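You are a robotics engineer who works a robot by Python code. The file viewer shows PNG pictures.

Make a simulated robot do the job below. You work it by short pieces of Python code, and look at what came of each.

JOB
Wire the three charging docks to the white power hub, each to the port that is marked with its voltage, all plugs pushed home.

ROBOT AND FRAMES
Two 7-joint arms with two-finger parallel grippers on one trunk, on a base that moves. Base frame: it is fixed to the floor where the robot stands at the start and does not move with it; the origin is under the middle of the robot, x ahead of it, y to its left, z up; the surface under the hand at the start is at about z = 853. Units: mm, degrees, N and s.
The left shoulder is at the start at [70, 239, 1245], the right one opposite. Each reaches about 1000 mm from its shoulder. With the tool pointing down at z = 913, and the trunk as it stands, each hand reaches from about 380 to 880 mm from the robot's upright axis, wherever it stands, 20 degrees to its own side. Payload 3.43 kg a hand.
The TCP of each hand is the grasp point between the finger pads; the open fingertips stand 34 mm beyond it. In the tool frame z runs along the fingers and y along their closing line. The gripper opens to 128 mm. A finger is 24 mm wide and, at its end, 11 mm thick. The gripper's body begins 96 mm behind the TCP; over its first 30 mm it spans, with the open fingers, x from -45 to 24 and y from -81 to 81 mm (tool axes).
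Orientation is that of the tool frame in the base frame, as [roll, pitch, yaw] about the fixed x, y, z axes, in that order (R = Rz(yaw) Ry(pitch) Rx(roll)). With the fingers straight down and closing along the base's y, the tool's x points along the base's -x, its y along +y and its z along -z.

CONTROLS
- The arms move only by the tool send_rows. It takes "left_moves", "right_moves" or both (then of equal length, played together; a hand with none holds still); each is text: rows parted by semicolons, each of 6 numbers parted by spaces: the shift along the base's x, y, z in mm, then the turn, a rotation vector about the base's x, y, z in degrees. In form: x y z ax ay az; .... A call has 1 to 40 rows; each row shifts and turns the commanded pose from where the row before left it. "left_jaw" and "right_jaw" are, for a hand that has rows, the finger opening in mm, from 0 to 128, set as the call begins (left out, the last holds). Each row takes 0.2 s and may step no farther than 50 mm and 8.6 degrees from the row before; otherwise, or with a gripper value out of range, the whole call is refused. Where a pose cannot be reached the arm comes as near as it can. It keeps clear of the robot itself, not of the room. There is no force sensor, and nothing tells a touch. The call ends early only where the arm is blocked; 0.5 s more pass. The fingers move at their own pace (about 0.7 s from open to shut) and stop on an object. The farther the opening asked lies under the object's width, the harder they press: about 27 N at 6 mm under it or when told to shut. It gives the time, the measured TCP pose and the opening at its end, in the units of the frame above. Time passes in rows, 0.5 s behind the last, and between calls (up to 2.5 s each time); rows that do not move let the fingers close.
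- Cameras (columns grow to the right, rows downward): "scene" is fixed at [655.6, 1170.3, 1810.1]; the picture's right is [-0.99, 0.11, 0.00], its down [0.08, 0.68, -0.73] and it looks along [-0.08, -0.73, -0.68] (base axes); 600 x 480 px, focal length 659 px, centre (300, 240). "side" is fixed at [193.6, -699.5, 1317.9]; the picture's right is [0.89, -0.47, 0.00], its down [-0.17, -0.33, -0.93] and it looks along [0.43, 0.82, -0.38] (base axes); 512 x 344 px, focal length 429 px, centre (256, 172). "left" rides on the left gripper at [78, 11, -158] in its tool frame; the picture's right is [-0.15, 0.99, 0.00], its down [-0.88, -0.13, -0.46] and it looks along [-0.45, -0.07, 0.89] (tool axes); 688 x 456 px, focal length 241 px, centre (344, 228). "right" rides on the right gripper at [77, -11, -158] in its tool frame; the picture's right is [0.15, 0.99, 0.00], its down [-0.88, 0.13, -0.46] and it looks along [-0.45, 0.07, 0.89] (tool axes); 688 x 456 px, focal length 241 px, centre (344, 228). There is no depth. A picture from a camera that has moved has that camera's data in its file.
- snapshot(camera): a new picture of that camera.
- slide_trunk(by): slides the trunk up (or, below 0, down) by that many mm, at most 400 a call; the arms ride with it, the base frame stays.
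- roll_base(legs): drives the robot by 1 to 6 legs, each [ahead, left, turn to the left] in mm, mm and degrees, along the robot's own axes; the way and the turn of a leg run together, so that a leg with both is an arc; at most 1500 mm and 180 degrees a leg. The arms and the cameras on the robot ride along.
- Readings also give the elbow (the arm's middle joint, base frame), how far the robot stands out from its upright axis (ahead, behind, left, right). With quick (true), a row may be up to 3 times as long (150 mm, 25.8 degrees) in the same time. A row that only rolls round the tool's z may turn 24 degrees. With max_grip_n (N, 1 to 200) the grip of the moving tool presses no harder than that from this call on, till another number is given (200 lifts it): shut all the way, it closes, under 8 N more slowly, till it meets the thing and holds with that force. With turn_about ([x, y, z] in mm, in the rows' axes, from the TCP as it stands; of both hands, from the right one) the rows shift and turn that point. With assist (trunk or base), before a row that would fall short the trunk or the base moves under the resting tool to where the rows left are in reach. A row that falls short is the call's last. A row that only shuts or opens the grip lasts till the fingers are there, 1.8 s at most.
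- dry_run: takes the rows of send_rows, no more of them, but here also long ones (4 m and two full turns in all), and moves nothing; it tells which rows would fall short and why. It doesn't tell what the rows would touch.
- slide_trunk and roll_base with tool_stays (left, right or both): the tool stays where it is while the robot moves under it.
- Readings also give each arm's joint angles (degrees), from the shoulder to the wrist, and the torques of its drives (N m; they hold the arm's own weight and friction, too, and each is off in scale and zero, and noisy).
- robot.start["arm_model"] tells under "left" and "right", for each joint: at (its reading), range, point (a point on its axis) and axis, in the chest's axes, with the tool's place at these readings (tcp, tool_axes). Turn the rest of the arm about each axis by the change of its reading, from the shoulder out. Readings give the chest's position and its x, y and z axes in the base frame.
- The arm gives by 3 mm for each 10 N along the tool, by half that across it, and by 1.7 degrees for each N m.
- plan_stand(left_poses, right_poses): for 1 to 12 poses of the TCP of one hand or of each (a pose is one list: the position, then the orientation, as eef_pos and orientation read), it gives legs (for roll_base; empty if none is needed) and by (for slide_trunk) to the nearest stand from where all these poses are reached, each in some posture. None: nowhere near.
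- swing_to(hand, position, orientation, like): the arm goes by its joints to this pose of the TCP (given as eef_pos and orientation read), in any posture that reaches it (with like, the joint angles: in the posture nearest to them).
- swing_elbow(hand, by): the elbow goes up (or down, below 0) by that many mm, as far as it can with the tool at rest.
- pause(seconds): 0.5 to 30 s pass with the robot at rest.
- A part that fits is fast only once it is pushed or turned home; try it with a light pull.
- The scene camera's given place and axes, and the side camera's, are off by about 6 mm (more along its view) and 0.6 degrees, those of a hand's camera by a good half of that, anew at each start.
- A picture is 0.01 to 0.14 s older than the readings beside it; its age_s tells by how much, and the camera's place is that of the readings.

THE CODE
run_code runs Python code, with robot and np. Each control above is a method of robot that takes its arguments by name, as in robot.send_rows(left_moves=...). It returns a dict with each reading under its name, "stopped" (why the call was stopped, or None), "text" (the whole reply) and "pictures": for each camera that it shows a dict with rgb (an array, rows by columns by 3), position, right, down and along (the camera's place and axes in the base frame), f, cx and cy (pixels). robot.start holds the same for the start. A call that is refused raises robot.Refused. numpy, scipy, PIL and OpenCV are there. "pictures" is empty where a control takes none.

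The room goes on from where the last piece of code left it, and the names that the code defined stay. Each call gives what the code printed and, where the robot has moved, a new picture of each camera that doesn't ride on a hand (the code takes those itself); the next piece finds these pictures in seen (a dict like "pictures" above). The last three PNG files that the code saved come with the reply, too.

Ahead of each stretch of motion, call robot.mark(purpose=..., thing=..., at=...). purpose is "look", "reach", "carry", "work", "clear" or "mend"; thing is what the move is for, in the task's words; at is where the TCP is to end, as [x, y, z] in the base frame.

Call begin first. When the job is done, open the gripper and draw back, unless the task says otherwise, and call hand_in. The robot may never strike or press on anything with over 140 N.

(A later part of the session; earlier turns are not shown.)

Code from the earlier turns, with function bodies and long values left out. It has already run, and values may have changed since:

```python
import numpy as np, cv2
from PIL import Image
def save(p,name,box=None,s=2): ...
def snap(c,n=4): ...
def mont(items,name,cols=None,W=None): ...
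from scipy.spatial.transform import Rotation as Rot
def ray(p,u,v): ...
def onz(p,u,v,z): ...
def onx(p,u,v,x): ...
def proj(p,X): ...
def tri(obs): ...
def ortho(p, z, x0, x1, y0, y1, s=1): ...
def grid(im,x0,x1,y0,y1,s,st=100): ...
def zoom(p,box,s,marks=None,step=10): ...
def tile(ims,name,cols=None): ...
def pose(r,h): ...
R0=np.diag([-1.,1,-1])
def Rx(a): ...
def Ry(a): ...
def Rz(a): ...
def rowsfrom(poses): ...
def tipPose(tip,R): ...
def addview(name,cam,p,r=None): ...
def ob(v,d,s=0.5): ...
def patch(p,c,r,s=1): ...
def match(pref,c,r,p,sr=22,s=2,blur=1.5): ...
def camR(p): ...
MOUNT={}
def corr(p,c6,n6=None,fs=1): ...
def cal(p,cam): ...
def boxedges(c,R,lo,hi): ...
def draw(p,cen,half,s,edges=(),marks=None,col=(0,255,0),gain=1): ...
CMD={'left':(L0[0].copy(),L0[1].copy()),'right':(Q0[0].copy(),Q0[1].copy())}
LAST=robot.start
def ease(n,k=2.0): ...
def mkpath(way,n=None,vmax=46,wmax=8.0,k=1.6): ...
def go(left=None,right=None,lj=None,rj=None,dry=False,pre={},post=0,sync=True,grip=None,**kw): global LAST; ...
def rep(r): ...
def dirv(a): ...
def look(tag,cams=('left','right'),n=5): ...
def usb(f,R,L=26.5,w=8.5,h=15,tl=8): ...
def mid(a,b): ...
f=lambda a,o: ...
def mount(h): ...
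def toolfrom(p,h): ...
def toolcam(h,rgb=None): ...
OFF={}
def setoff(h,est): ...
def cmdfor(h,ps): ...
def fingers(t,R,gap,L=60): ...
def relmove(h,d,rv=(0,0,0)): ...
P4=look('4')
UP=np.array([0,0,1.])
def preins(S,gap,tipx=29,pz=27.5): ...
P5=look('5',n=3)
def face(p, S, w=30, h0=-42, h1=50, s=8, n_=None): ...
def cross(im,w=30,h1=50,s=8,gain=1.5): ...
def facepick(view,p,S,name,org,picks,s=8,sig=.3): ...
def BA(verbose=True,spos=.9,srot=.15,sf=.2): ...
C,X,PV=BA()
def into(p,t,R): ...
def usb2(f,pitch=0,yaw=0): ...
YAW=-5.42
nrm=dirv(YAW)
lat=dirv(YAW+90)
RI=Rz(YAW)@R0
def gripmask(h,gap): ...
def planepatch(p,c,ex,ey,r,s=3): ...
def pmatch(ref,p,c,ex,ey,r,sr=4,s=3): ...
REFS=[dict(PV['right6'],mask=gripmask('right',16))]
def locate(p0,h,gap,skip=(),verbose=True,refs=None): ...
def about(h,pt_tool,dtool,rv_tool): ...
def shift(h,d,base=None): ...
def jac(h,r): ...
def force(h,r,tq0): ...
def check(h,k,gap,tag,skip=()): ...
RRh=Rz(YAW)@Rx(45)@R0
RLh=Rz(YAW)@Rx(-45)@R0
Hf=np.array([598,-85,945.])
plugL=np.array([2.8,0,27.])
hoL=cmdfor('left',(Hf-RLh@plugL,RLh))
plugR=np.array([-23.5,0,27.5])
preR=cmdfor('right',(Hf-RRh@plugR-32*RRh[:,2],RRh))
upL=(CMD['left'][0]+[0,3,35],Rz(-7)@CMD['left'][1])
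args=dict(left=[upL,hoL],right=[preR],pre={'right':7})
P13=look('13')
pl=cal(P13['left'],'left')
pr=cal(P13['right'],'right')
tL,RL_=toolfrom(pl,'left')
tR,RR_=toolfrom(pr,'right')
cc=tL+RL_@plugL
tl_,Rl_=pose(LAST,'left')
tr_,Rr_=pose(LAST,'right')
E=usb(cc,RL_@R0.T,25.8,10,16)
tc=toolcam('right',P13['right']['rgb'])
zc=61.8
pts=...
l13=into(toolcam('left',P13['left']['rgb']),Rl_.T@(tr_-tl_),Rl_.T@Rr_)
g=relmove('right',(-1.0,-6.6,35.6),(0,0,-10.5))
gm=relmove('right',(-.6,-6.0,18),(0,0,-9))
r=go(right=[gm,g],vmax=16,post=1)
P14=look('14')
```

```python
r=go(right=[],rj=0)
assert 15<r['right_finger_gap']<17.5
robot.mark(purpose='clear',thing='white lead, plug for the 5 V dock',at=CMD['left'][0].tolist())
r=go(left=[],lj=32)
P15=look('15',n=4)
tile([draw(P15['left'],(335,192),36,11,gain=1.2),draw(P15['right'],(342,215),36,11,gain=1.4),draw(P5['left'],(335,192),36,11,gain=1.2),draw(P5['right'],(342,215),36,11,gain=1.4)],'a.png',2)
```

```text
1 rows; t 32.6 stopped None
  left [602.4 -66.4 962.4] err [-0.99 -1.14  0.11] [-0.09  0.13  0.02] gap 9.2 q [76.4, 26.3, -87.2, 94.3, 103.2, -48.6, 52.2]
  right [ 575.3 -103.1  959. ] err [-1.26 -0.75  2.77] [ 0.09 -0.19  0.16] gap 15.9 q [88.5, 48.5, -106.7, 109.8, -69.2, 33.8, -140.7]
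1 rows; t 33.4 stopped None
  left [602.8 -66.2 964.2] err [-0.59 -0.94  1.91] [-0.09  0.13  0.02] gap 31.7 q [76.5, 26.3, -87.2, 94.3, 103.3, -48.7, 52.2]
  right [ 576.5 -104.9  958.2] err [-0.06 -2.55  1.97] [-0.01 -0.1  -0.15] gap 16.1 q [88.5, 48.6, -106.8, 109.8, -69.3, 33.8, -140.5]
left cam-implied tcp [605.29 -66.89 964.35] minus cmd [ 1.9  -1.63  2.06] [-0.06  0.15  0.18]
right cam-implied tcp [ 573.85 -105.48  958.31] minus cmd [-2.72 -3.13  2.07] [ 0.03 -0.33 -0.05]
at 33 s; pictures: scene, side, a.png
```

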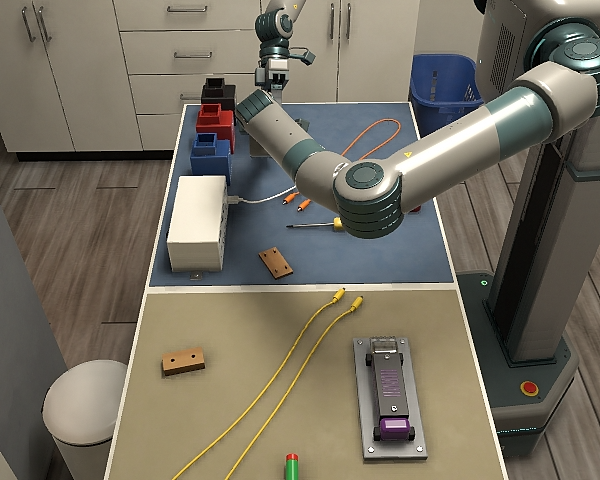

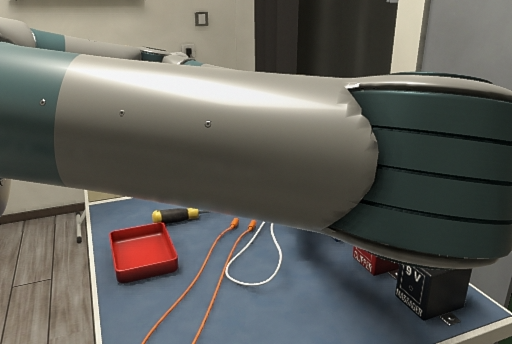

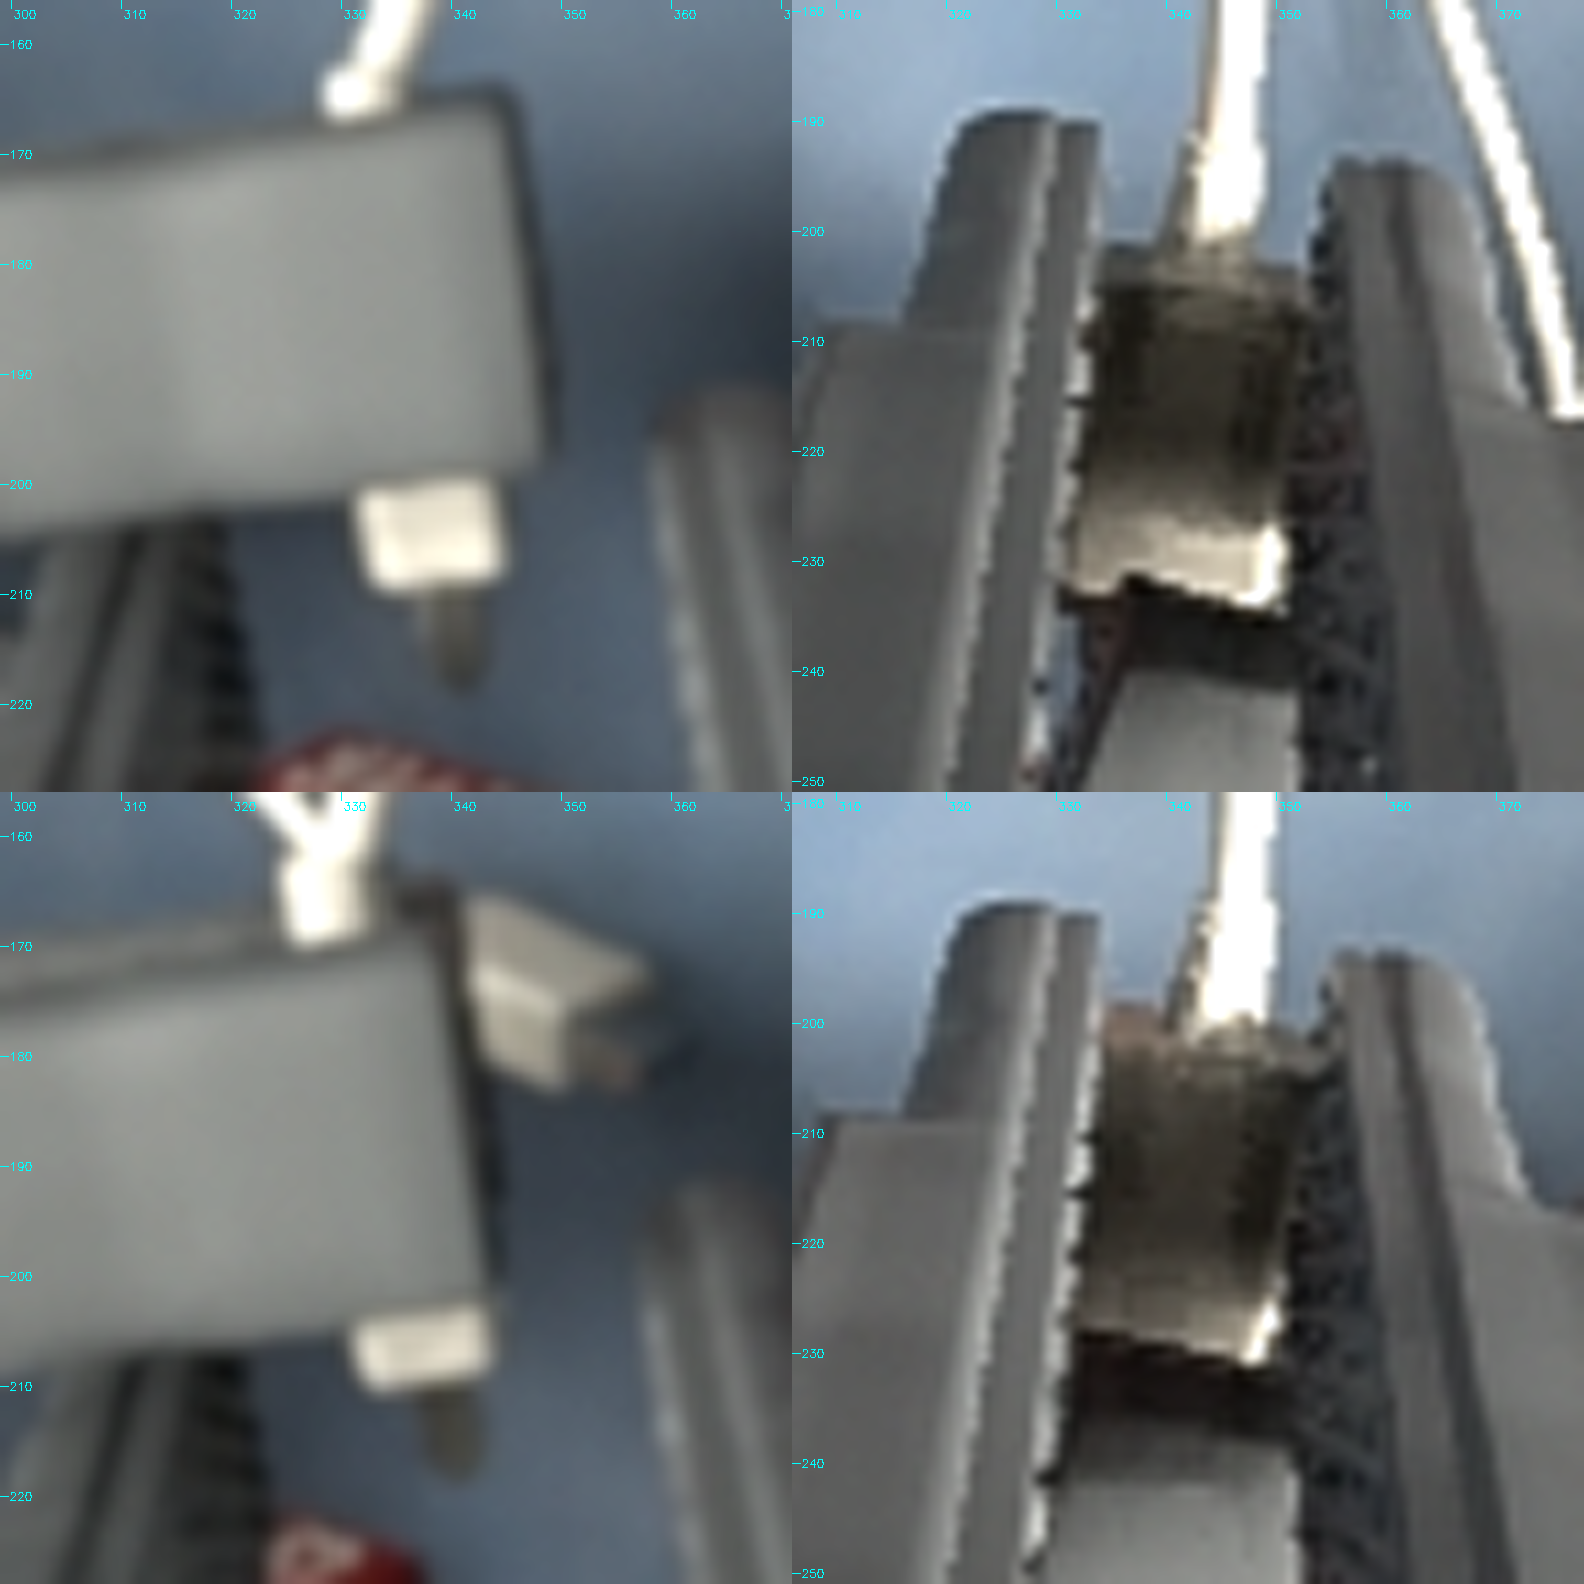

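```python
print(onz(toolcam('right'),339.5,234,20.3))
OFF['right']=(np.array([-3.2,-1.8,1.]),np.eye(3))
def insPose(S,gap,tip,pitch=0):
    R=RI@Rot.from_rotvec([0,-pitch,0],degrees=True).as_matrix(); return (S-gap*nrm-R@np.array(tip,float),R)
pre=cmdfor('right',insPose(X['D5'],6,(-30,0,24.7),.5))
backL=relmove('left',(0,0,-45))
waitL=cmdfor('left',tipPose([515,90,935],Rz(47)@R0))
midL=tipPose([565,20,975],Rz(12)@Rx(-30)@R0)
midR=(np.array([612,-78,940.]),Rz(YAW)@Rx(15)@R0)
args=dict(left=[backL,midL,waitL],right=[midR,pre],pre={'right':4})
assert 'every row' in go(dry=True,**args)['text']
robot.mark(purpose='carry',thing='white lead, plug to the 5 V dock',at=pre[0].tolist())
r=go(post=1,**args)
p16,q,s=check('right','D5',16,'16'); pl16=snap('left'); addview('left16','left',pl16,LAST)
tile([draw(p16,(340,228),30,13,gain=1.4)],'a.png',2)
save(pl16,'l.png',s=1.5); save(p16,'r.png',s=1.5)
```

```text
[-21.72   0.43  20.3 ]
12 rows: every row is in reach
13 rows; t 37.2 stopped None
  left [515.8  89.2 969.5] err [ 0.  -1.8  2.3] [ 0.05  0.14 -0.1 ] gap 31.7 q [95.7, 28.6, -103.4, 116.1, 89.8, -78.0, 133.9]
  right [649.8 -64.6 915.5] err [-0.87 -0.77 -0.73] [ 0.13  0.29 -0.28] gap 16.1 q [101.4, 14.6, -123.3, 86.3, -75.8, 60.8, -109.6]
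locate right 11 ['D12', 'S12', 'S3', 'S9'] rms 0.15 corr [ 0.9   1.27  0.12 -0.07 -0.   -0.01]
D5 in tool [-35.35  -1.78  23.95] rot [ 0.12 -0.32 -0.07]
at 37 s; pictures: scene, side, a.png, l.png, r.png
```

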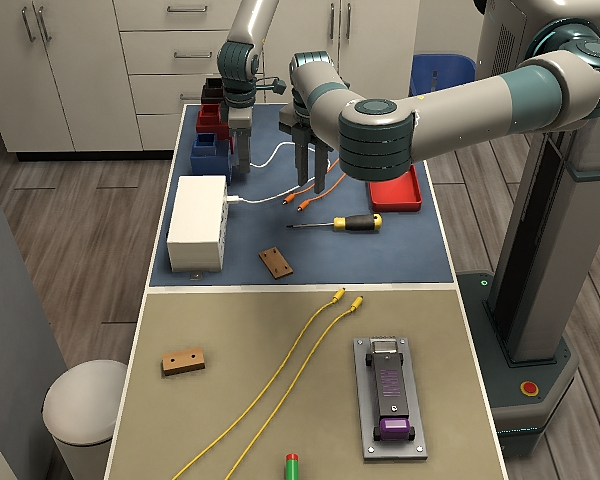

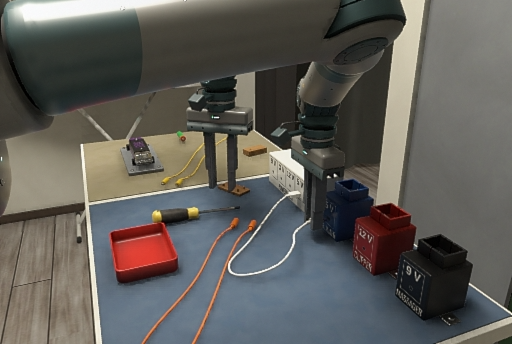

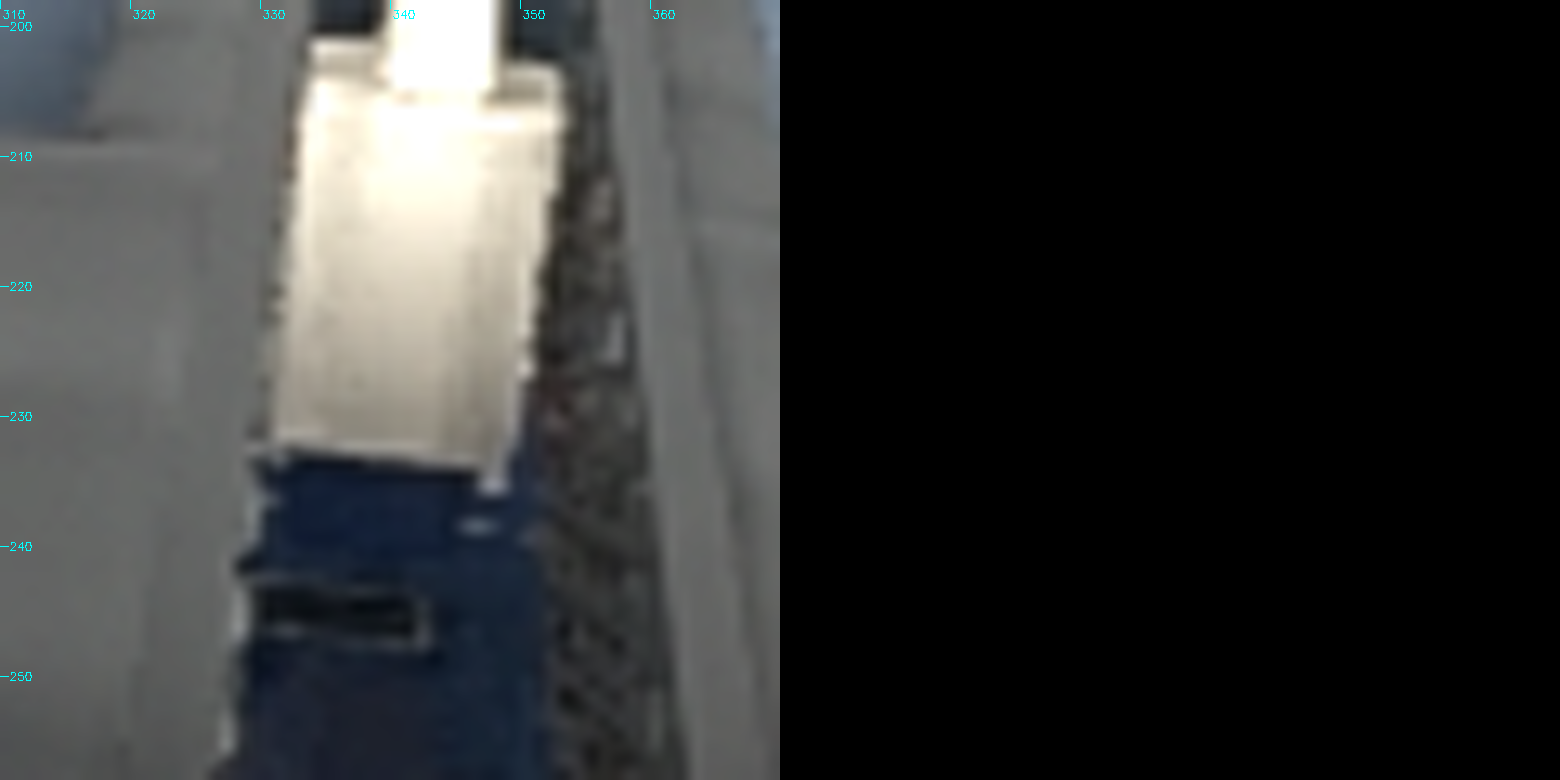

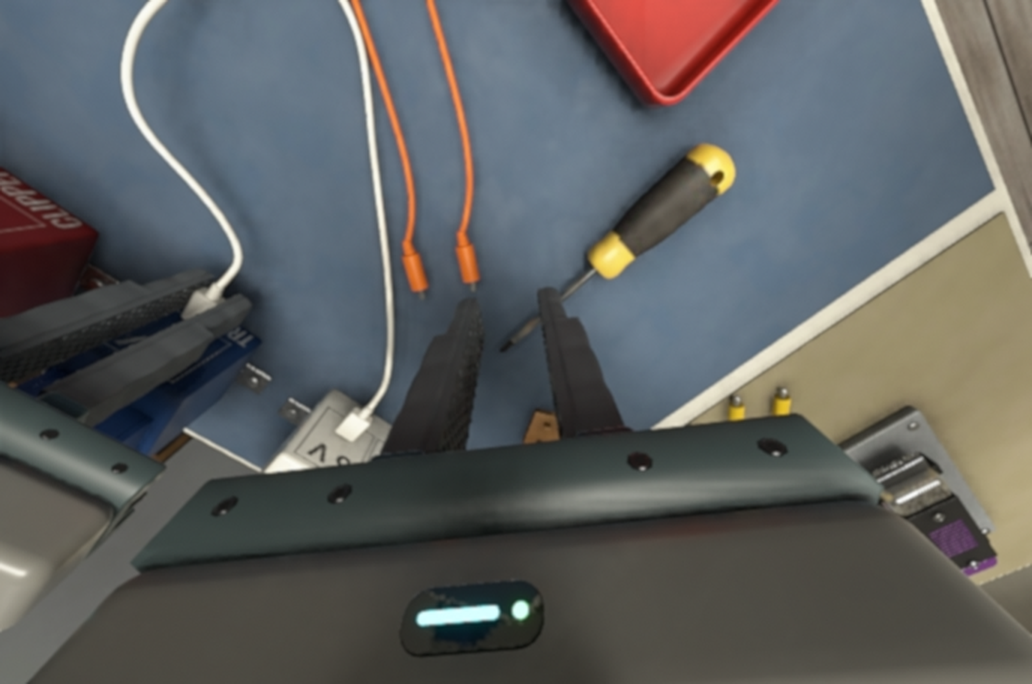

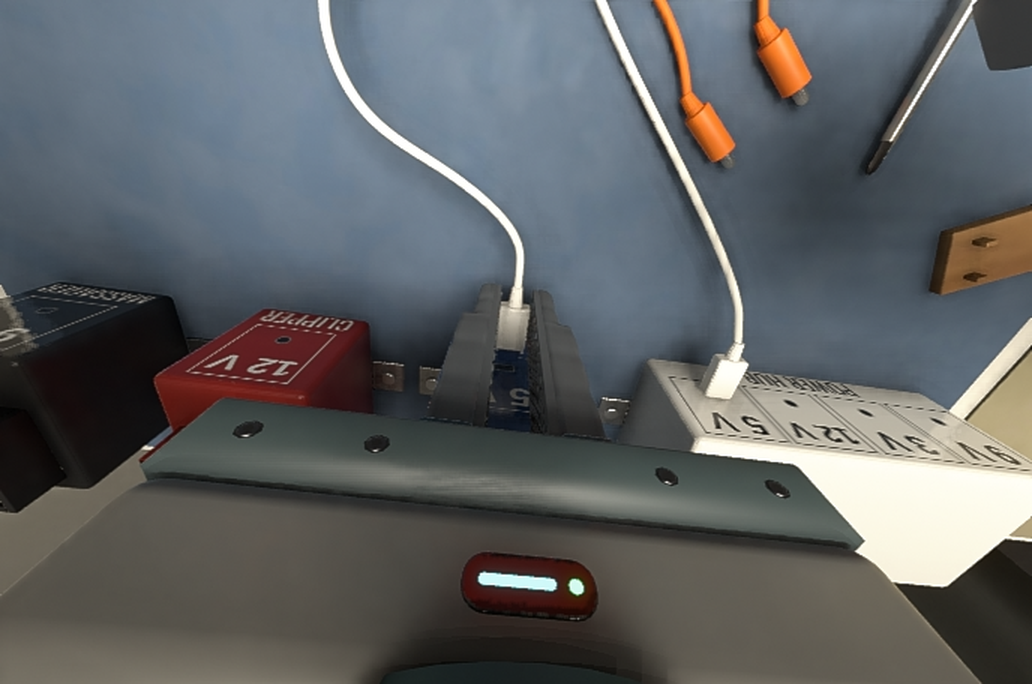

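```python
print(proj(q,X['D5']))
REFS.append(dict(q,mask=gripmask('right',16)))
g=relmove('right',(-5.2,-1.5,-.7))
r=go(right=[g],vmax=3.5,post=1); tq0=np.array(r['right_joint torques'])
p17,q,s=check('right','D5',16,'17',skip=('S5',))
tile([draw(p17,(340,228),30,13,gain=1.6)],'a.png')
```

```text
[334.98 245.12]
3 rows; t 37.9 stopped None
  left [515.8  89.2 969.5] err [ 0.  -1.8  2.3] [ 0.05  0.14 -0.1 ] gap 31.7 q [95.7, 28.6, -103.4, 116.1, 89.7, -78.0, 133.9]
  right [654.1 -67.6 916.9] err [-1.59 -1.79 -0.08] [ 0.13  0.29 -0.18] gap 16.1 q [101.4, 14.9, -123.1, 85.8, -75.6, 61.2, -110.4]
locate right 22 ['D12', 'D9', 'S12', 'S3', 'S9'] rms 0.26 corr [-0.61  1.07  1.12  0.   -0.02  0.01]
D5 in tool [-31.7    1.13  25.45] rot [ 0.12 -0.28 -0.04]
at 38 s; pictures: scene, side, a.png
```

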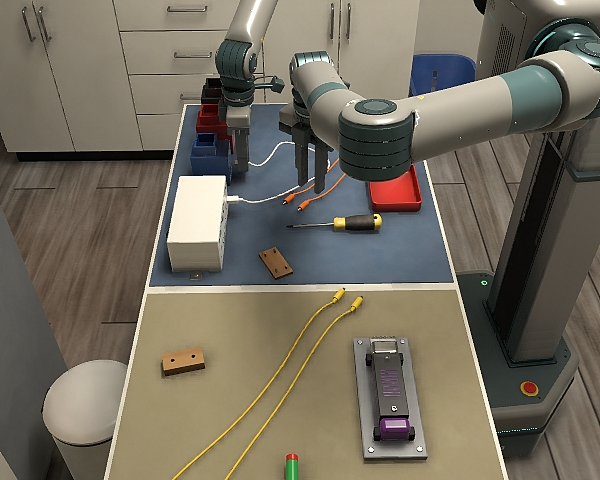

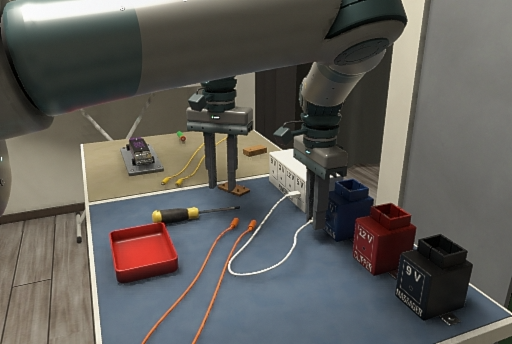

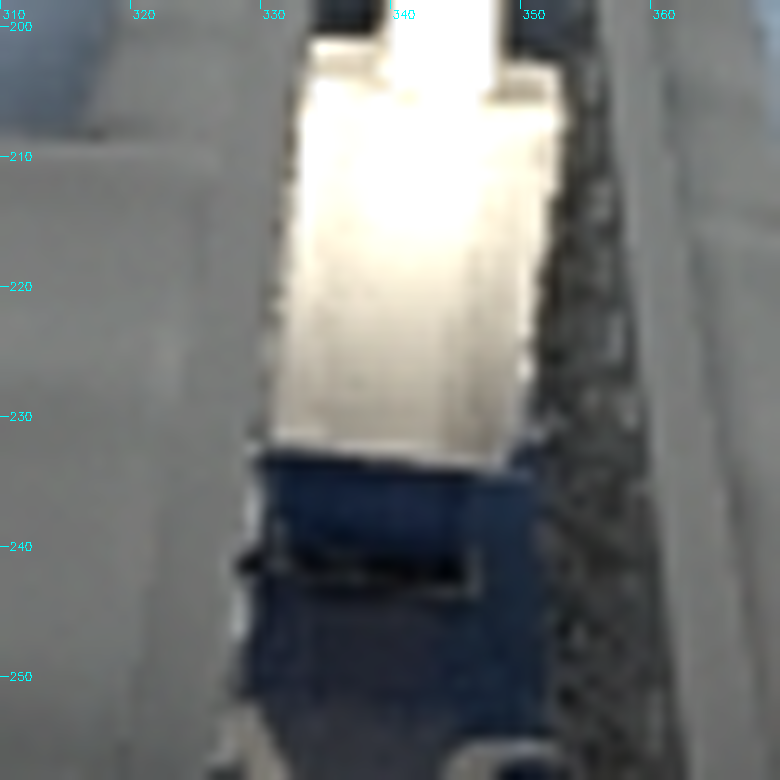

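```python
w1=shift('right',2.0*nrm+1.1*lat-.5*UP); w2=shift('right',15.3*nrm+1.1*lat-.5*UP)
robot.mark(purpose='work',thing='white lead, plug into the 5 V dock',at=w2[0].tolist())
r=go(right=[w1,w2],vmax=2.8,post=1); print('F',force('right',r,tq0))
p18,q,s=check('right','D5',16,'18',skip=('S5',))
tile([draw(p18,(340,228),30,13,gain=1.6)],'a.png')
```

```text
9 rows; t 40.1 stopped None
  left [515.3  89.4 969.5] err [-0.5 -1.6  2.3] [ 0.05  0.14 -0.1 ] gap 31.7 q [95.5, 28.6, -103.4, 115.8, 89.7, -78.0, 133.6]
  right [664.3 -67.2 916.7] err [-6.73 -1.04  0.22] [-0.12  0.82 -0.28] gap 16.0 q [100.3, 14.1, -122.4, 82.0, -74.2, 62.7, -113.2]
F [13.08  1.02 -1.64]
locate right 20 ['D12', 'D9', 'S12', 'S3', 'S9'] rms 0.28 corr [ 0.8   0.51  1.41  0.05 -0.   -0.01]
D5 in tool [-21.42  -0.07  25.08] rot [-0.06  0.31 -0.17]
at 40 s; pictures: scene, side, a.png
```

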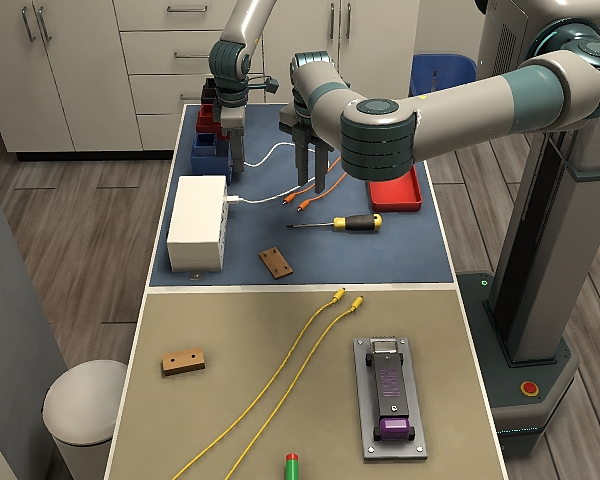

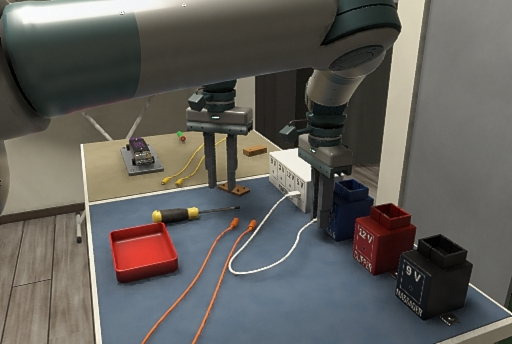

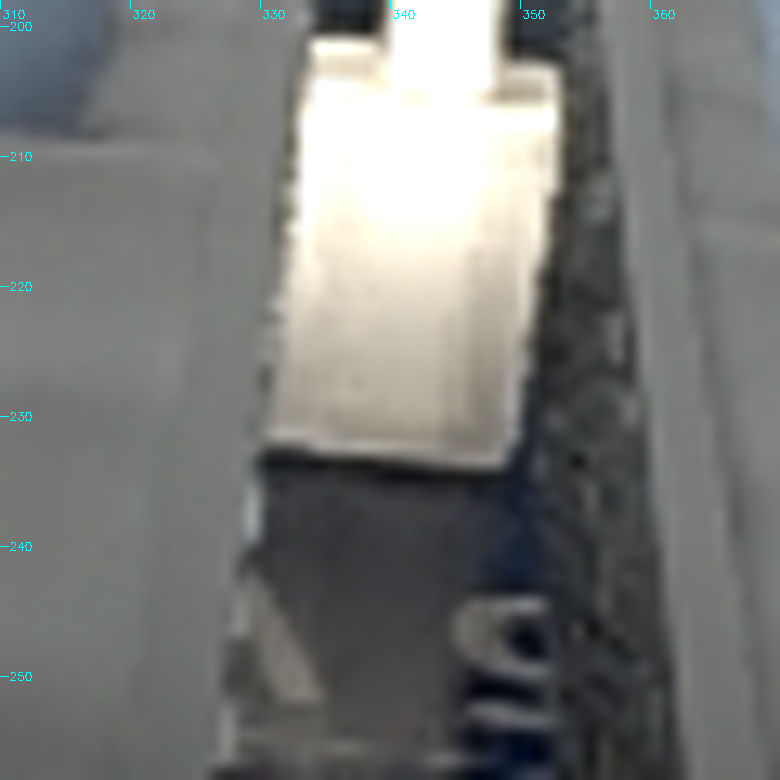

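```python
g=shift('right',-8.8*nrm)
robot.mark(purpose='work',thing='white lead, light pull at the 5 V dock',at=g[0].tolist())
r=go(right=[g],vmax=3.5,post=1); print('F',force('right',r,tq0))
p19,q,s=check('right','D5',16,'19',skip=('S5',))
def byread(p,h,r=None):
    t,R=pose(r or LAST,h); c=toolcam(h,p['rgb']); 
    return dict(c,position=t+R@c['position'],right=R@c['right'],down=R@c['down'],along=R@c['along'])
pl19=snap('left'); addview('left19','left',pl19,LAST); ql=byread(pl19,'left')
b=(490,600,-20,110)
tile([grid(ortho(q,859.5,*b,6),*b,6,20),grid(ortho(ql,859.5,*b,6),*b,6,20)],'a.png',2)
b=(200,720,-420,330)
Image.fromarray(grid(ortho(cal(seen['scene'],'scene'),856,*b,2),*b,2)).save('b.png')
```

```text
5 rows; t 41.2 stopped None
  left [516.   90.5 967.4] err [ 0.2 -0.5  0.2] [ 0.05  0.14 -0.1 ] gap 31.7 q [95.6, 28.7, -103.4, 116.0, 89.7, -78.0, 133.8]
  right [663.9 -67.2 916.2] err [ 1.63 -1.87 -0.28] [-0.23 -0.28 -0.28] gap 16.0 q [100.9, 14.4, -122.8, 83.9, -75.8, 61.7, -111.2]
F [-3.28  0.89 -1.2 ]
locate right 21 ['D12', 'D9', 'S12', 'S3', 'S9'] rms 0.32 corr [ 0.52  0.78  0.84  0.04  0.09 -0.06]
D5 in tool [-21.4   -0.07  25.02] rot [-0.15 -0.83 -0.23]
at 41 s; pictures: scene, side, a.png, b.png
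```

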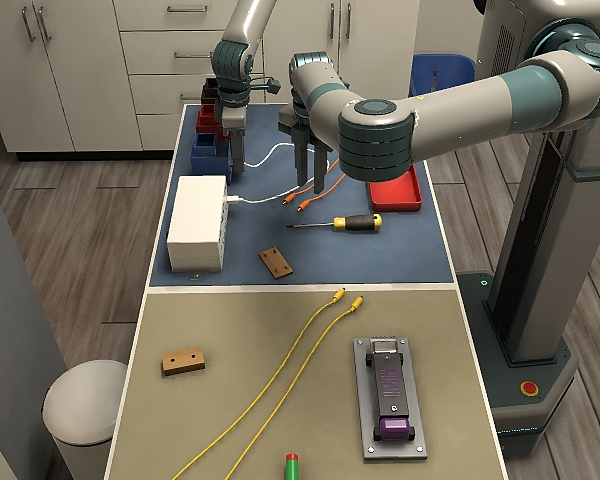

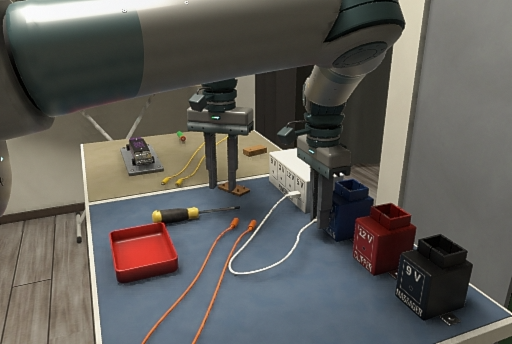

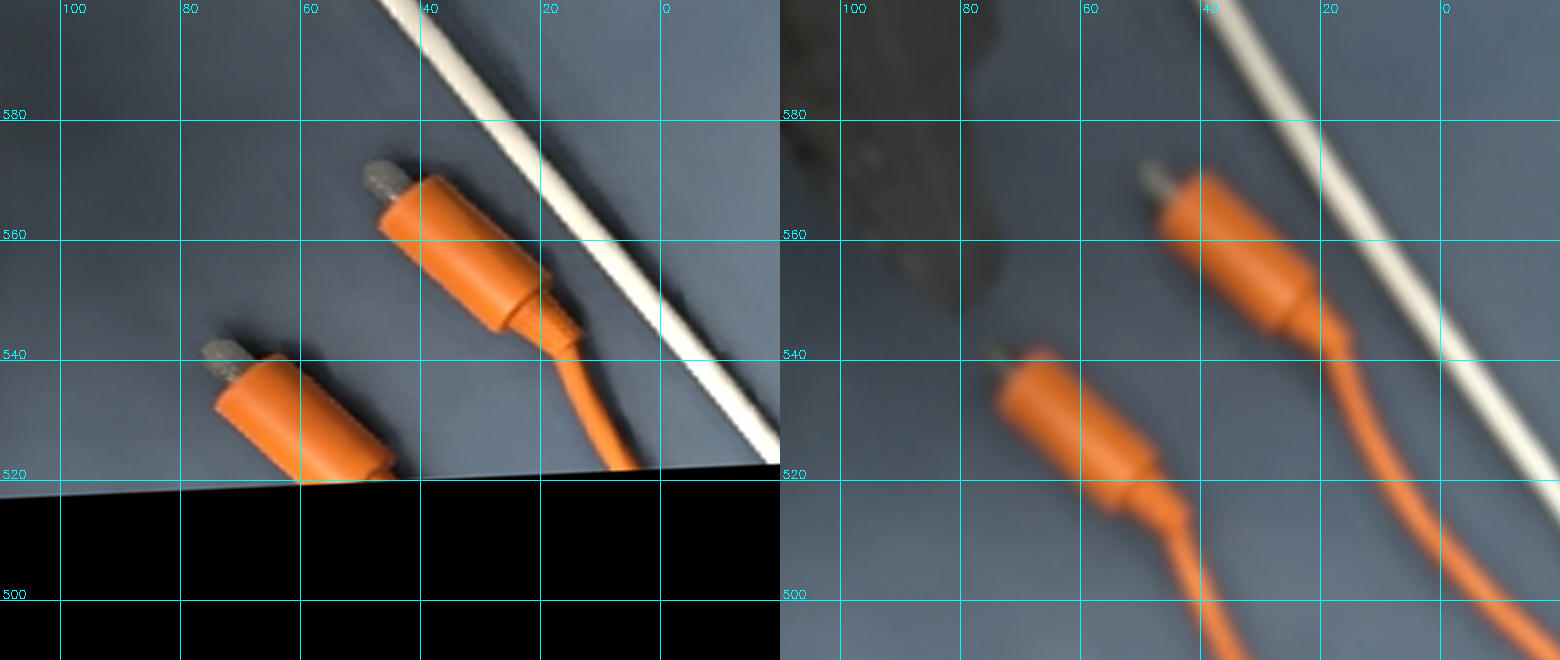

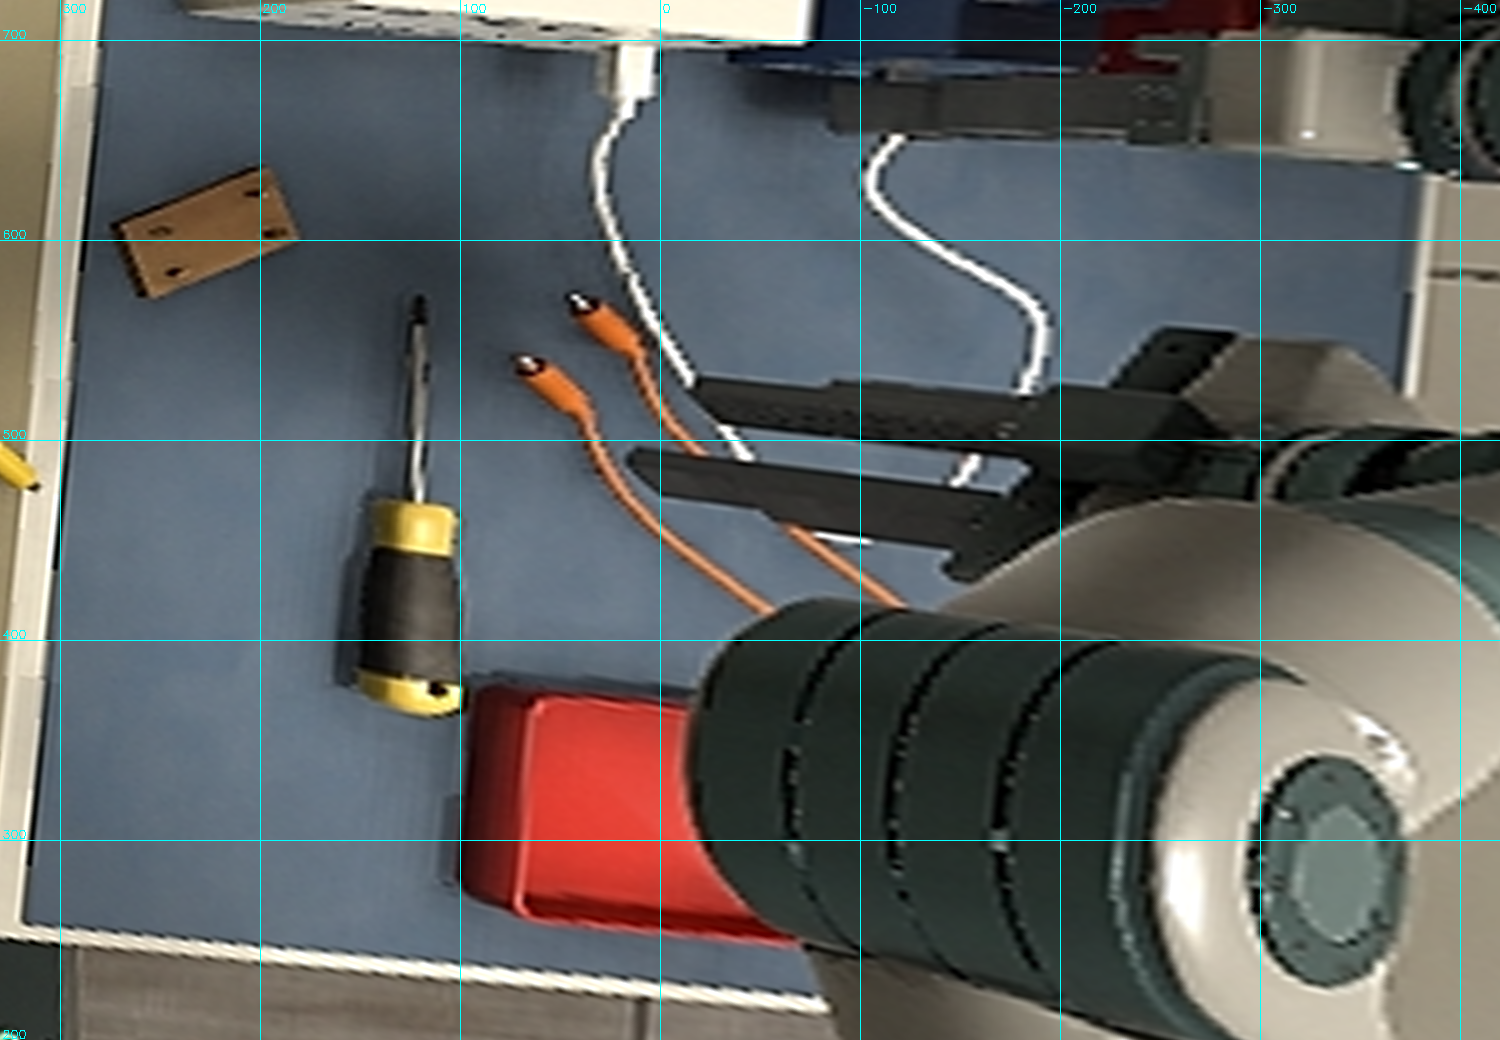

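```python
REFS.append(dict(q,mask=gripmask('right',16)))
fO2=np.array([537.2,69.5,853]); yO2=46.7
t_,R_=pose(LAST,'left'); OFF['left']=(np.array([0,-1.,1.2]),np.eye(3))
gO2=cmdfor('left',tipPose(fO2-17.5*dirv(yO2)+[0,0,2.2],Rz(yO2)@R0)); hO2=shift('left',[0,0,30],gO2)
upR=shift('right',[-6,0,40]); waitR=tipPose([580,-160,960],Rz(47)@R0)
args=dict(left=[hO2,gO2],right=[upR,waitR],pre={'left':4},vmax=36)
assert 'every row' in go(dry=True,**args)['text']
robot.mark(purpose='clear',thing='white lead, plug in the 5 V dock',at=CMD['right'][0].tolist())
r=go(right=[],rj=30)
robot.mark(purpose='reach',thing='orange lead, plug for the hub',at=gO2[0].tolist())
r=go(post=1,**args)
P20=look('20')
ql=byread(P20['left'],'left'); qr=byread(P20['right'],'right')
tile([draw(P20['left'],(338,205),40,10,gain=1.2),draw(qr,fO2,40,10,gain=1.2)],'a.png',2)
save(P20['left'],'l.png',s=1.5); save(P20['right'],'r.png',s=1.5)
```

```text
10 rows: every row is in reach
1 rows; t 41.9 stopped None
  left [514.5  89.3 968.6] err [-1.3 -1.7  1.4] [ 0.05  0.14 -0.1 ] gap 31.7 q [95.6, 28.7, -103.4, 116.0, 89.7, -78.0, 133.9]
  right [661.2 -65.6 916.8] err [-1.07 -0.27  0.32] [-0.22 -0.18 -0.18] gap 30.0 q [100.8, 14.4, -122.7, 84.0, -75.7, 61.8, -111.3]
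11 rows; t 44.4 stopped None
  left [522.8  54.8 888.7] err [-2.4  -2.96  0.7 ] [ 0.27  0.29 -0.2 ] gap 31.7 q [88.1, 22.7, -107.0, 109.7, 82.2, -74.2, 134.9]
  right [ 579.9 -162.7  994.3] err [-0.1 -2.7  0.3] [-0.06 -0.21 -0.1 ] gap 30.0 q [109.4, 32.0, -119.8, 107.6, -79.7, 67.4, -157.6]
left cam-implied tcp [523.51  56.23 890.43] minus cmd [-1.69 -1.53  2.43] [ 0.33  0.24 -0.08]
right cam-implied tcp [ 578.3  -162.39  994.24] minus cmd [-1.7  -2.39  0.24] [-0.09 -0.06 -0.07]
at 44 s; pictures: scene, side, a.png, l.png, r.png
```

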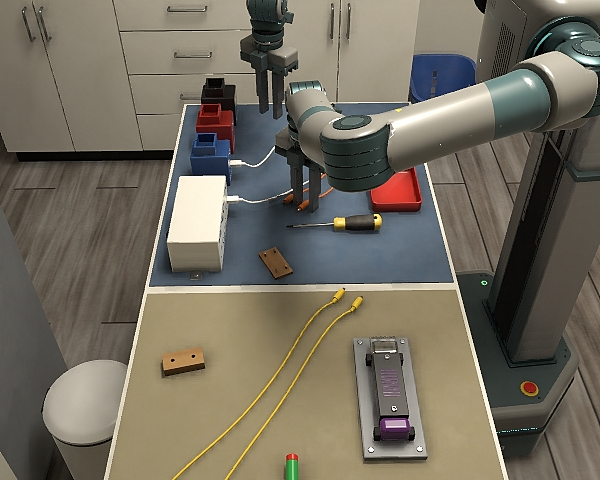

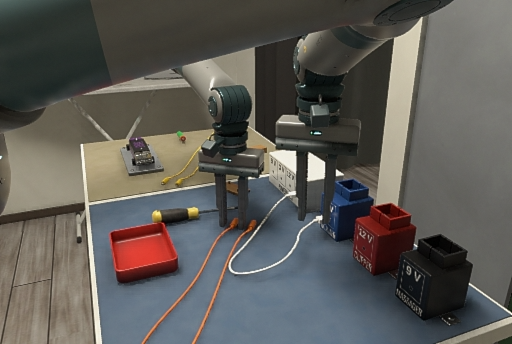

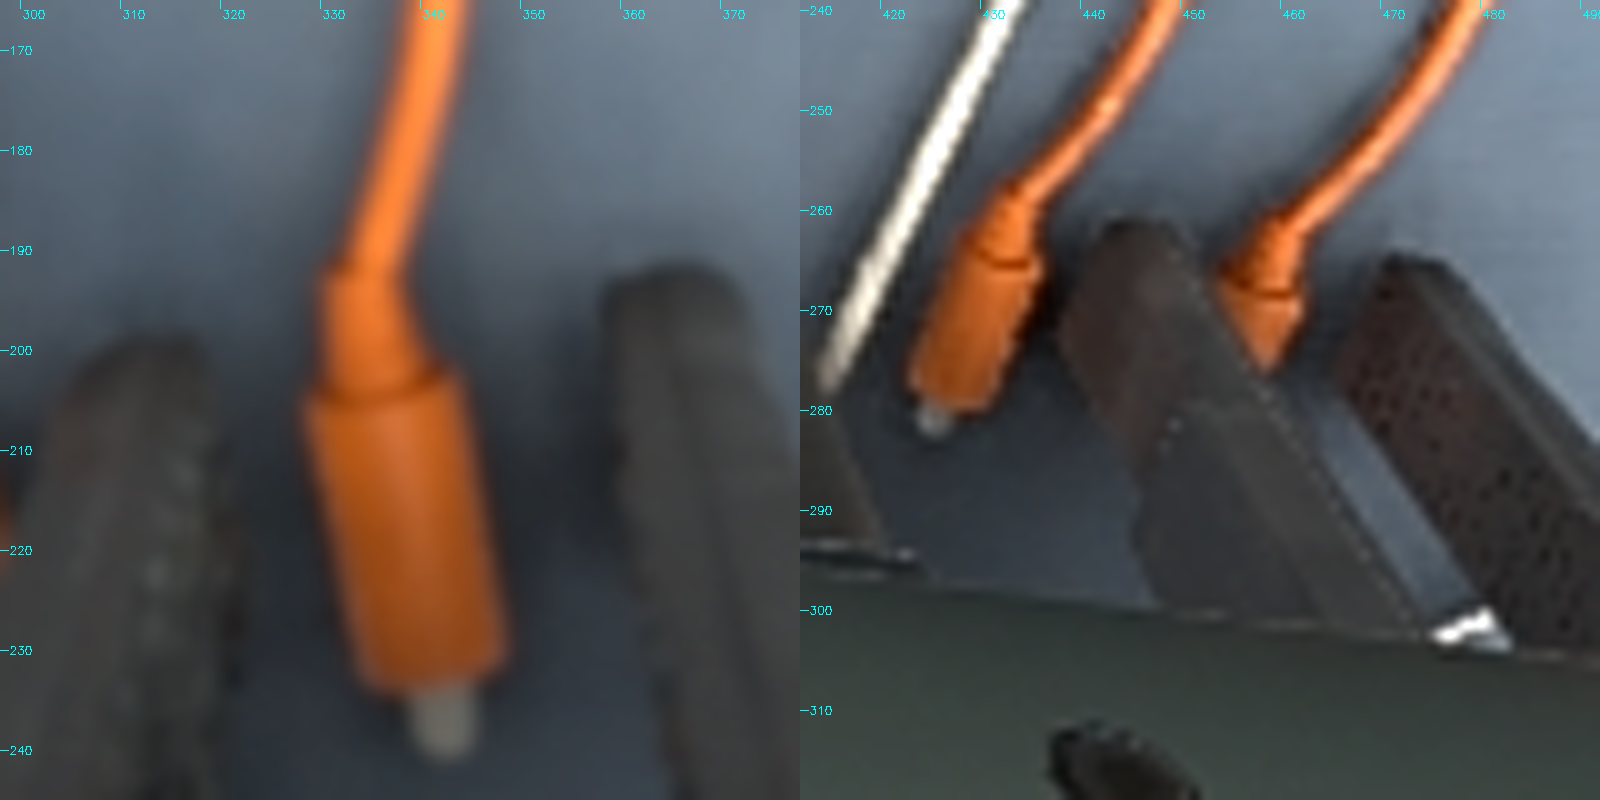

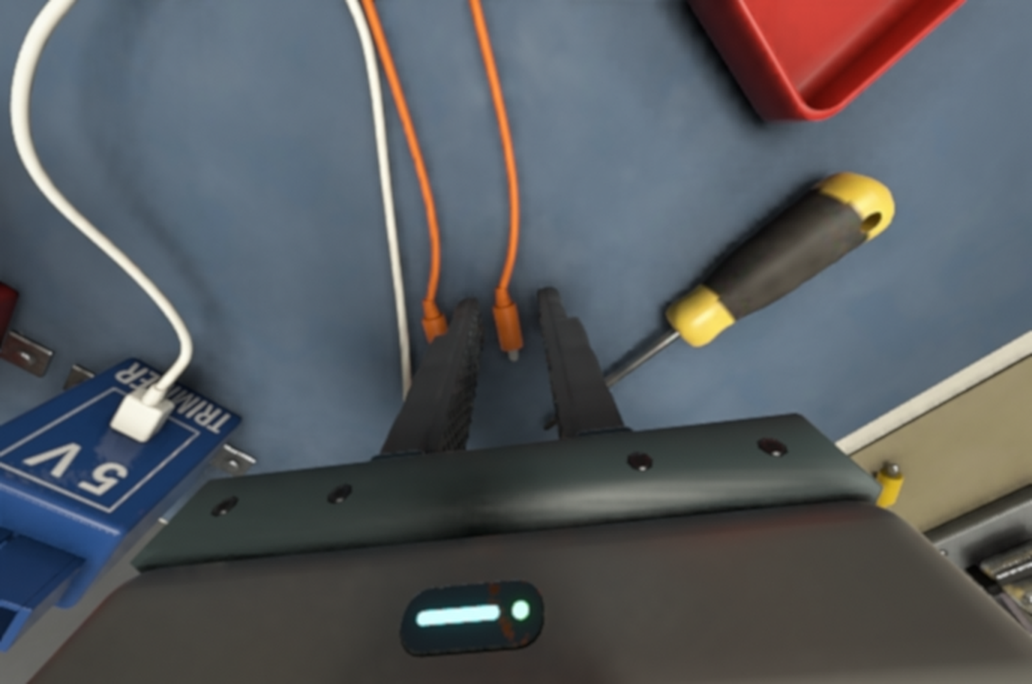

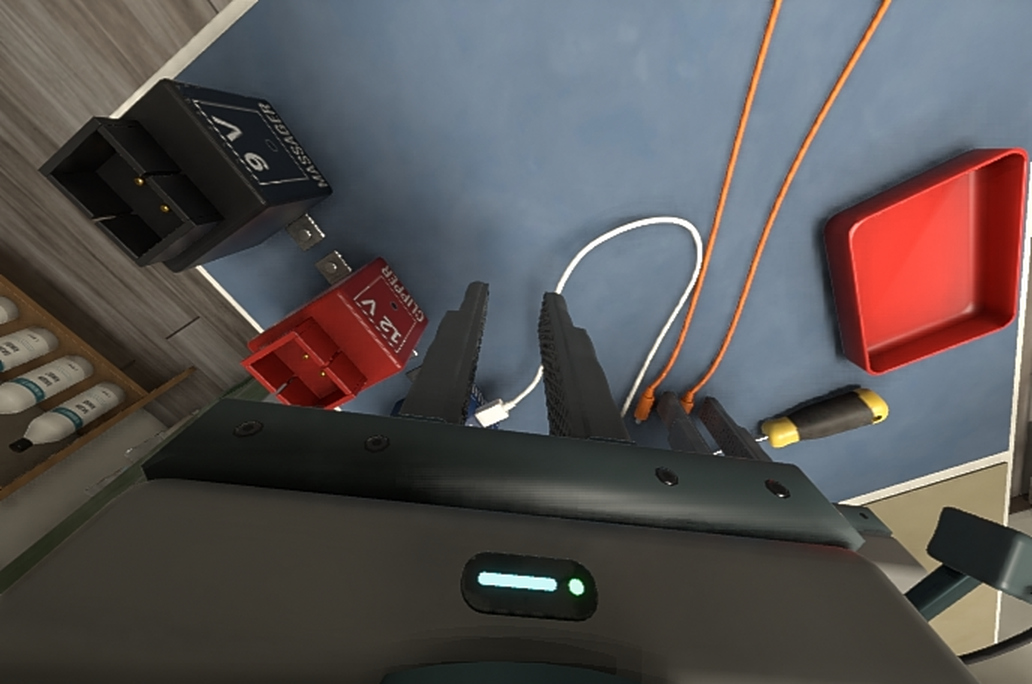

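```python
r=go(left=[],lj=0)
pl21=snap('left'); addview('left21','left',pl21,LAST)
def locate2(p0,h,gap,**kw):
    # start from the TCP reading, which has proved better than the picture's own pose
    t,R=pose(LAST,h); m=MOUNT[h]; Rc=R@m[1]
    return locate(dict(p0,position=t+R@m[0],right=Rc[:,0],down=Rc[:,1],along=Rc[:,2]),h,gap,**kw)
q21=locate2(pl21,'left',12,skip=(('D5',0),('D5',-26),'S5')); t,R=toolfrom(q21,'left'); print(t,pose(LAST,'left')[0])
qr=locate2(P20['right'],'right',30,skip=('D5','S5'))
tile([draw(pl21,(338,215),36,10,gain=1.3),cross(face(q21,X['D5'])),cross(face(qr,X['D9'])),cross(face(qr,X['D12']))],'a.png',4)
```

```text
1 rows; t 45.3 stopped None
  left [522.2  54.6 887.9] err [-3.   -3.16 -0.1 ] [ 0.35  0.08 -0.1 ] gap 10.9 q [88.2, 22.8, -107.0, 110.1, 81.8, -74.2, 135.3]
  right [ 579.9 -162.8  994.2] err [-0.1 -2.8  0.2] [-0.28 -0.15 -0.2 ] gap 30.0 q [109.4, 32.0, -119.8, 107.5, -79.7, 67.4, -157.5]
locate left 1 ['D5'] rms 0.05 corr [ 0.89  0.95  1.55 -0.06 -0.06  0.11]
[523.09  55.55 889.45] [522.2  54.6 887.9]
locate right 7 ['D12', 'D9'] rms 0.11 corr [-0.12  1.12  0.02  0.08  0.03  0.03]
at 45 s; pictures: scene, side
```

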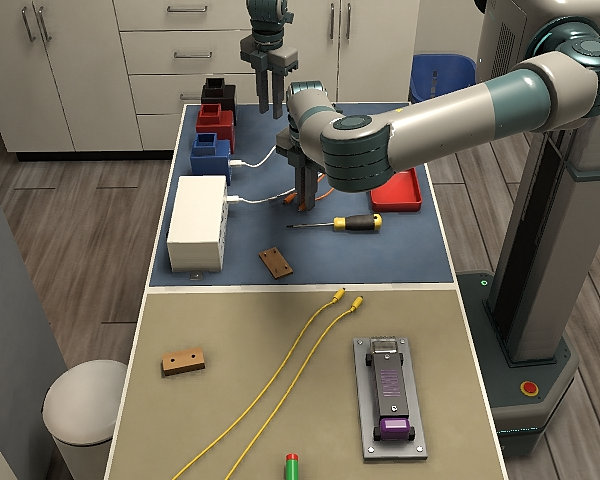

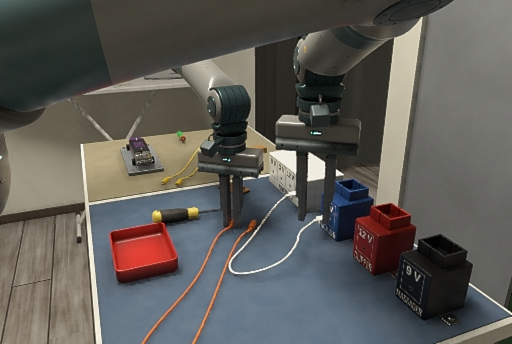

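```python
tile([draw(pl21,(338,215),36,10,gain=1.3),cross(face(q21,X['D5'])),cross(face(qr,X['D9'])),cross(face(qr,X['D12']))],'a2.png',2)
```

```text
at 45 s; pictures: a2.png
```

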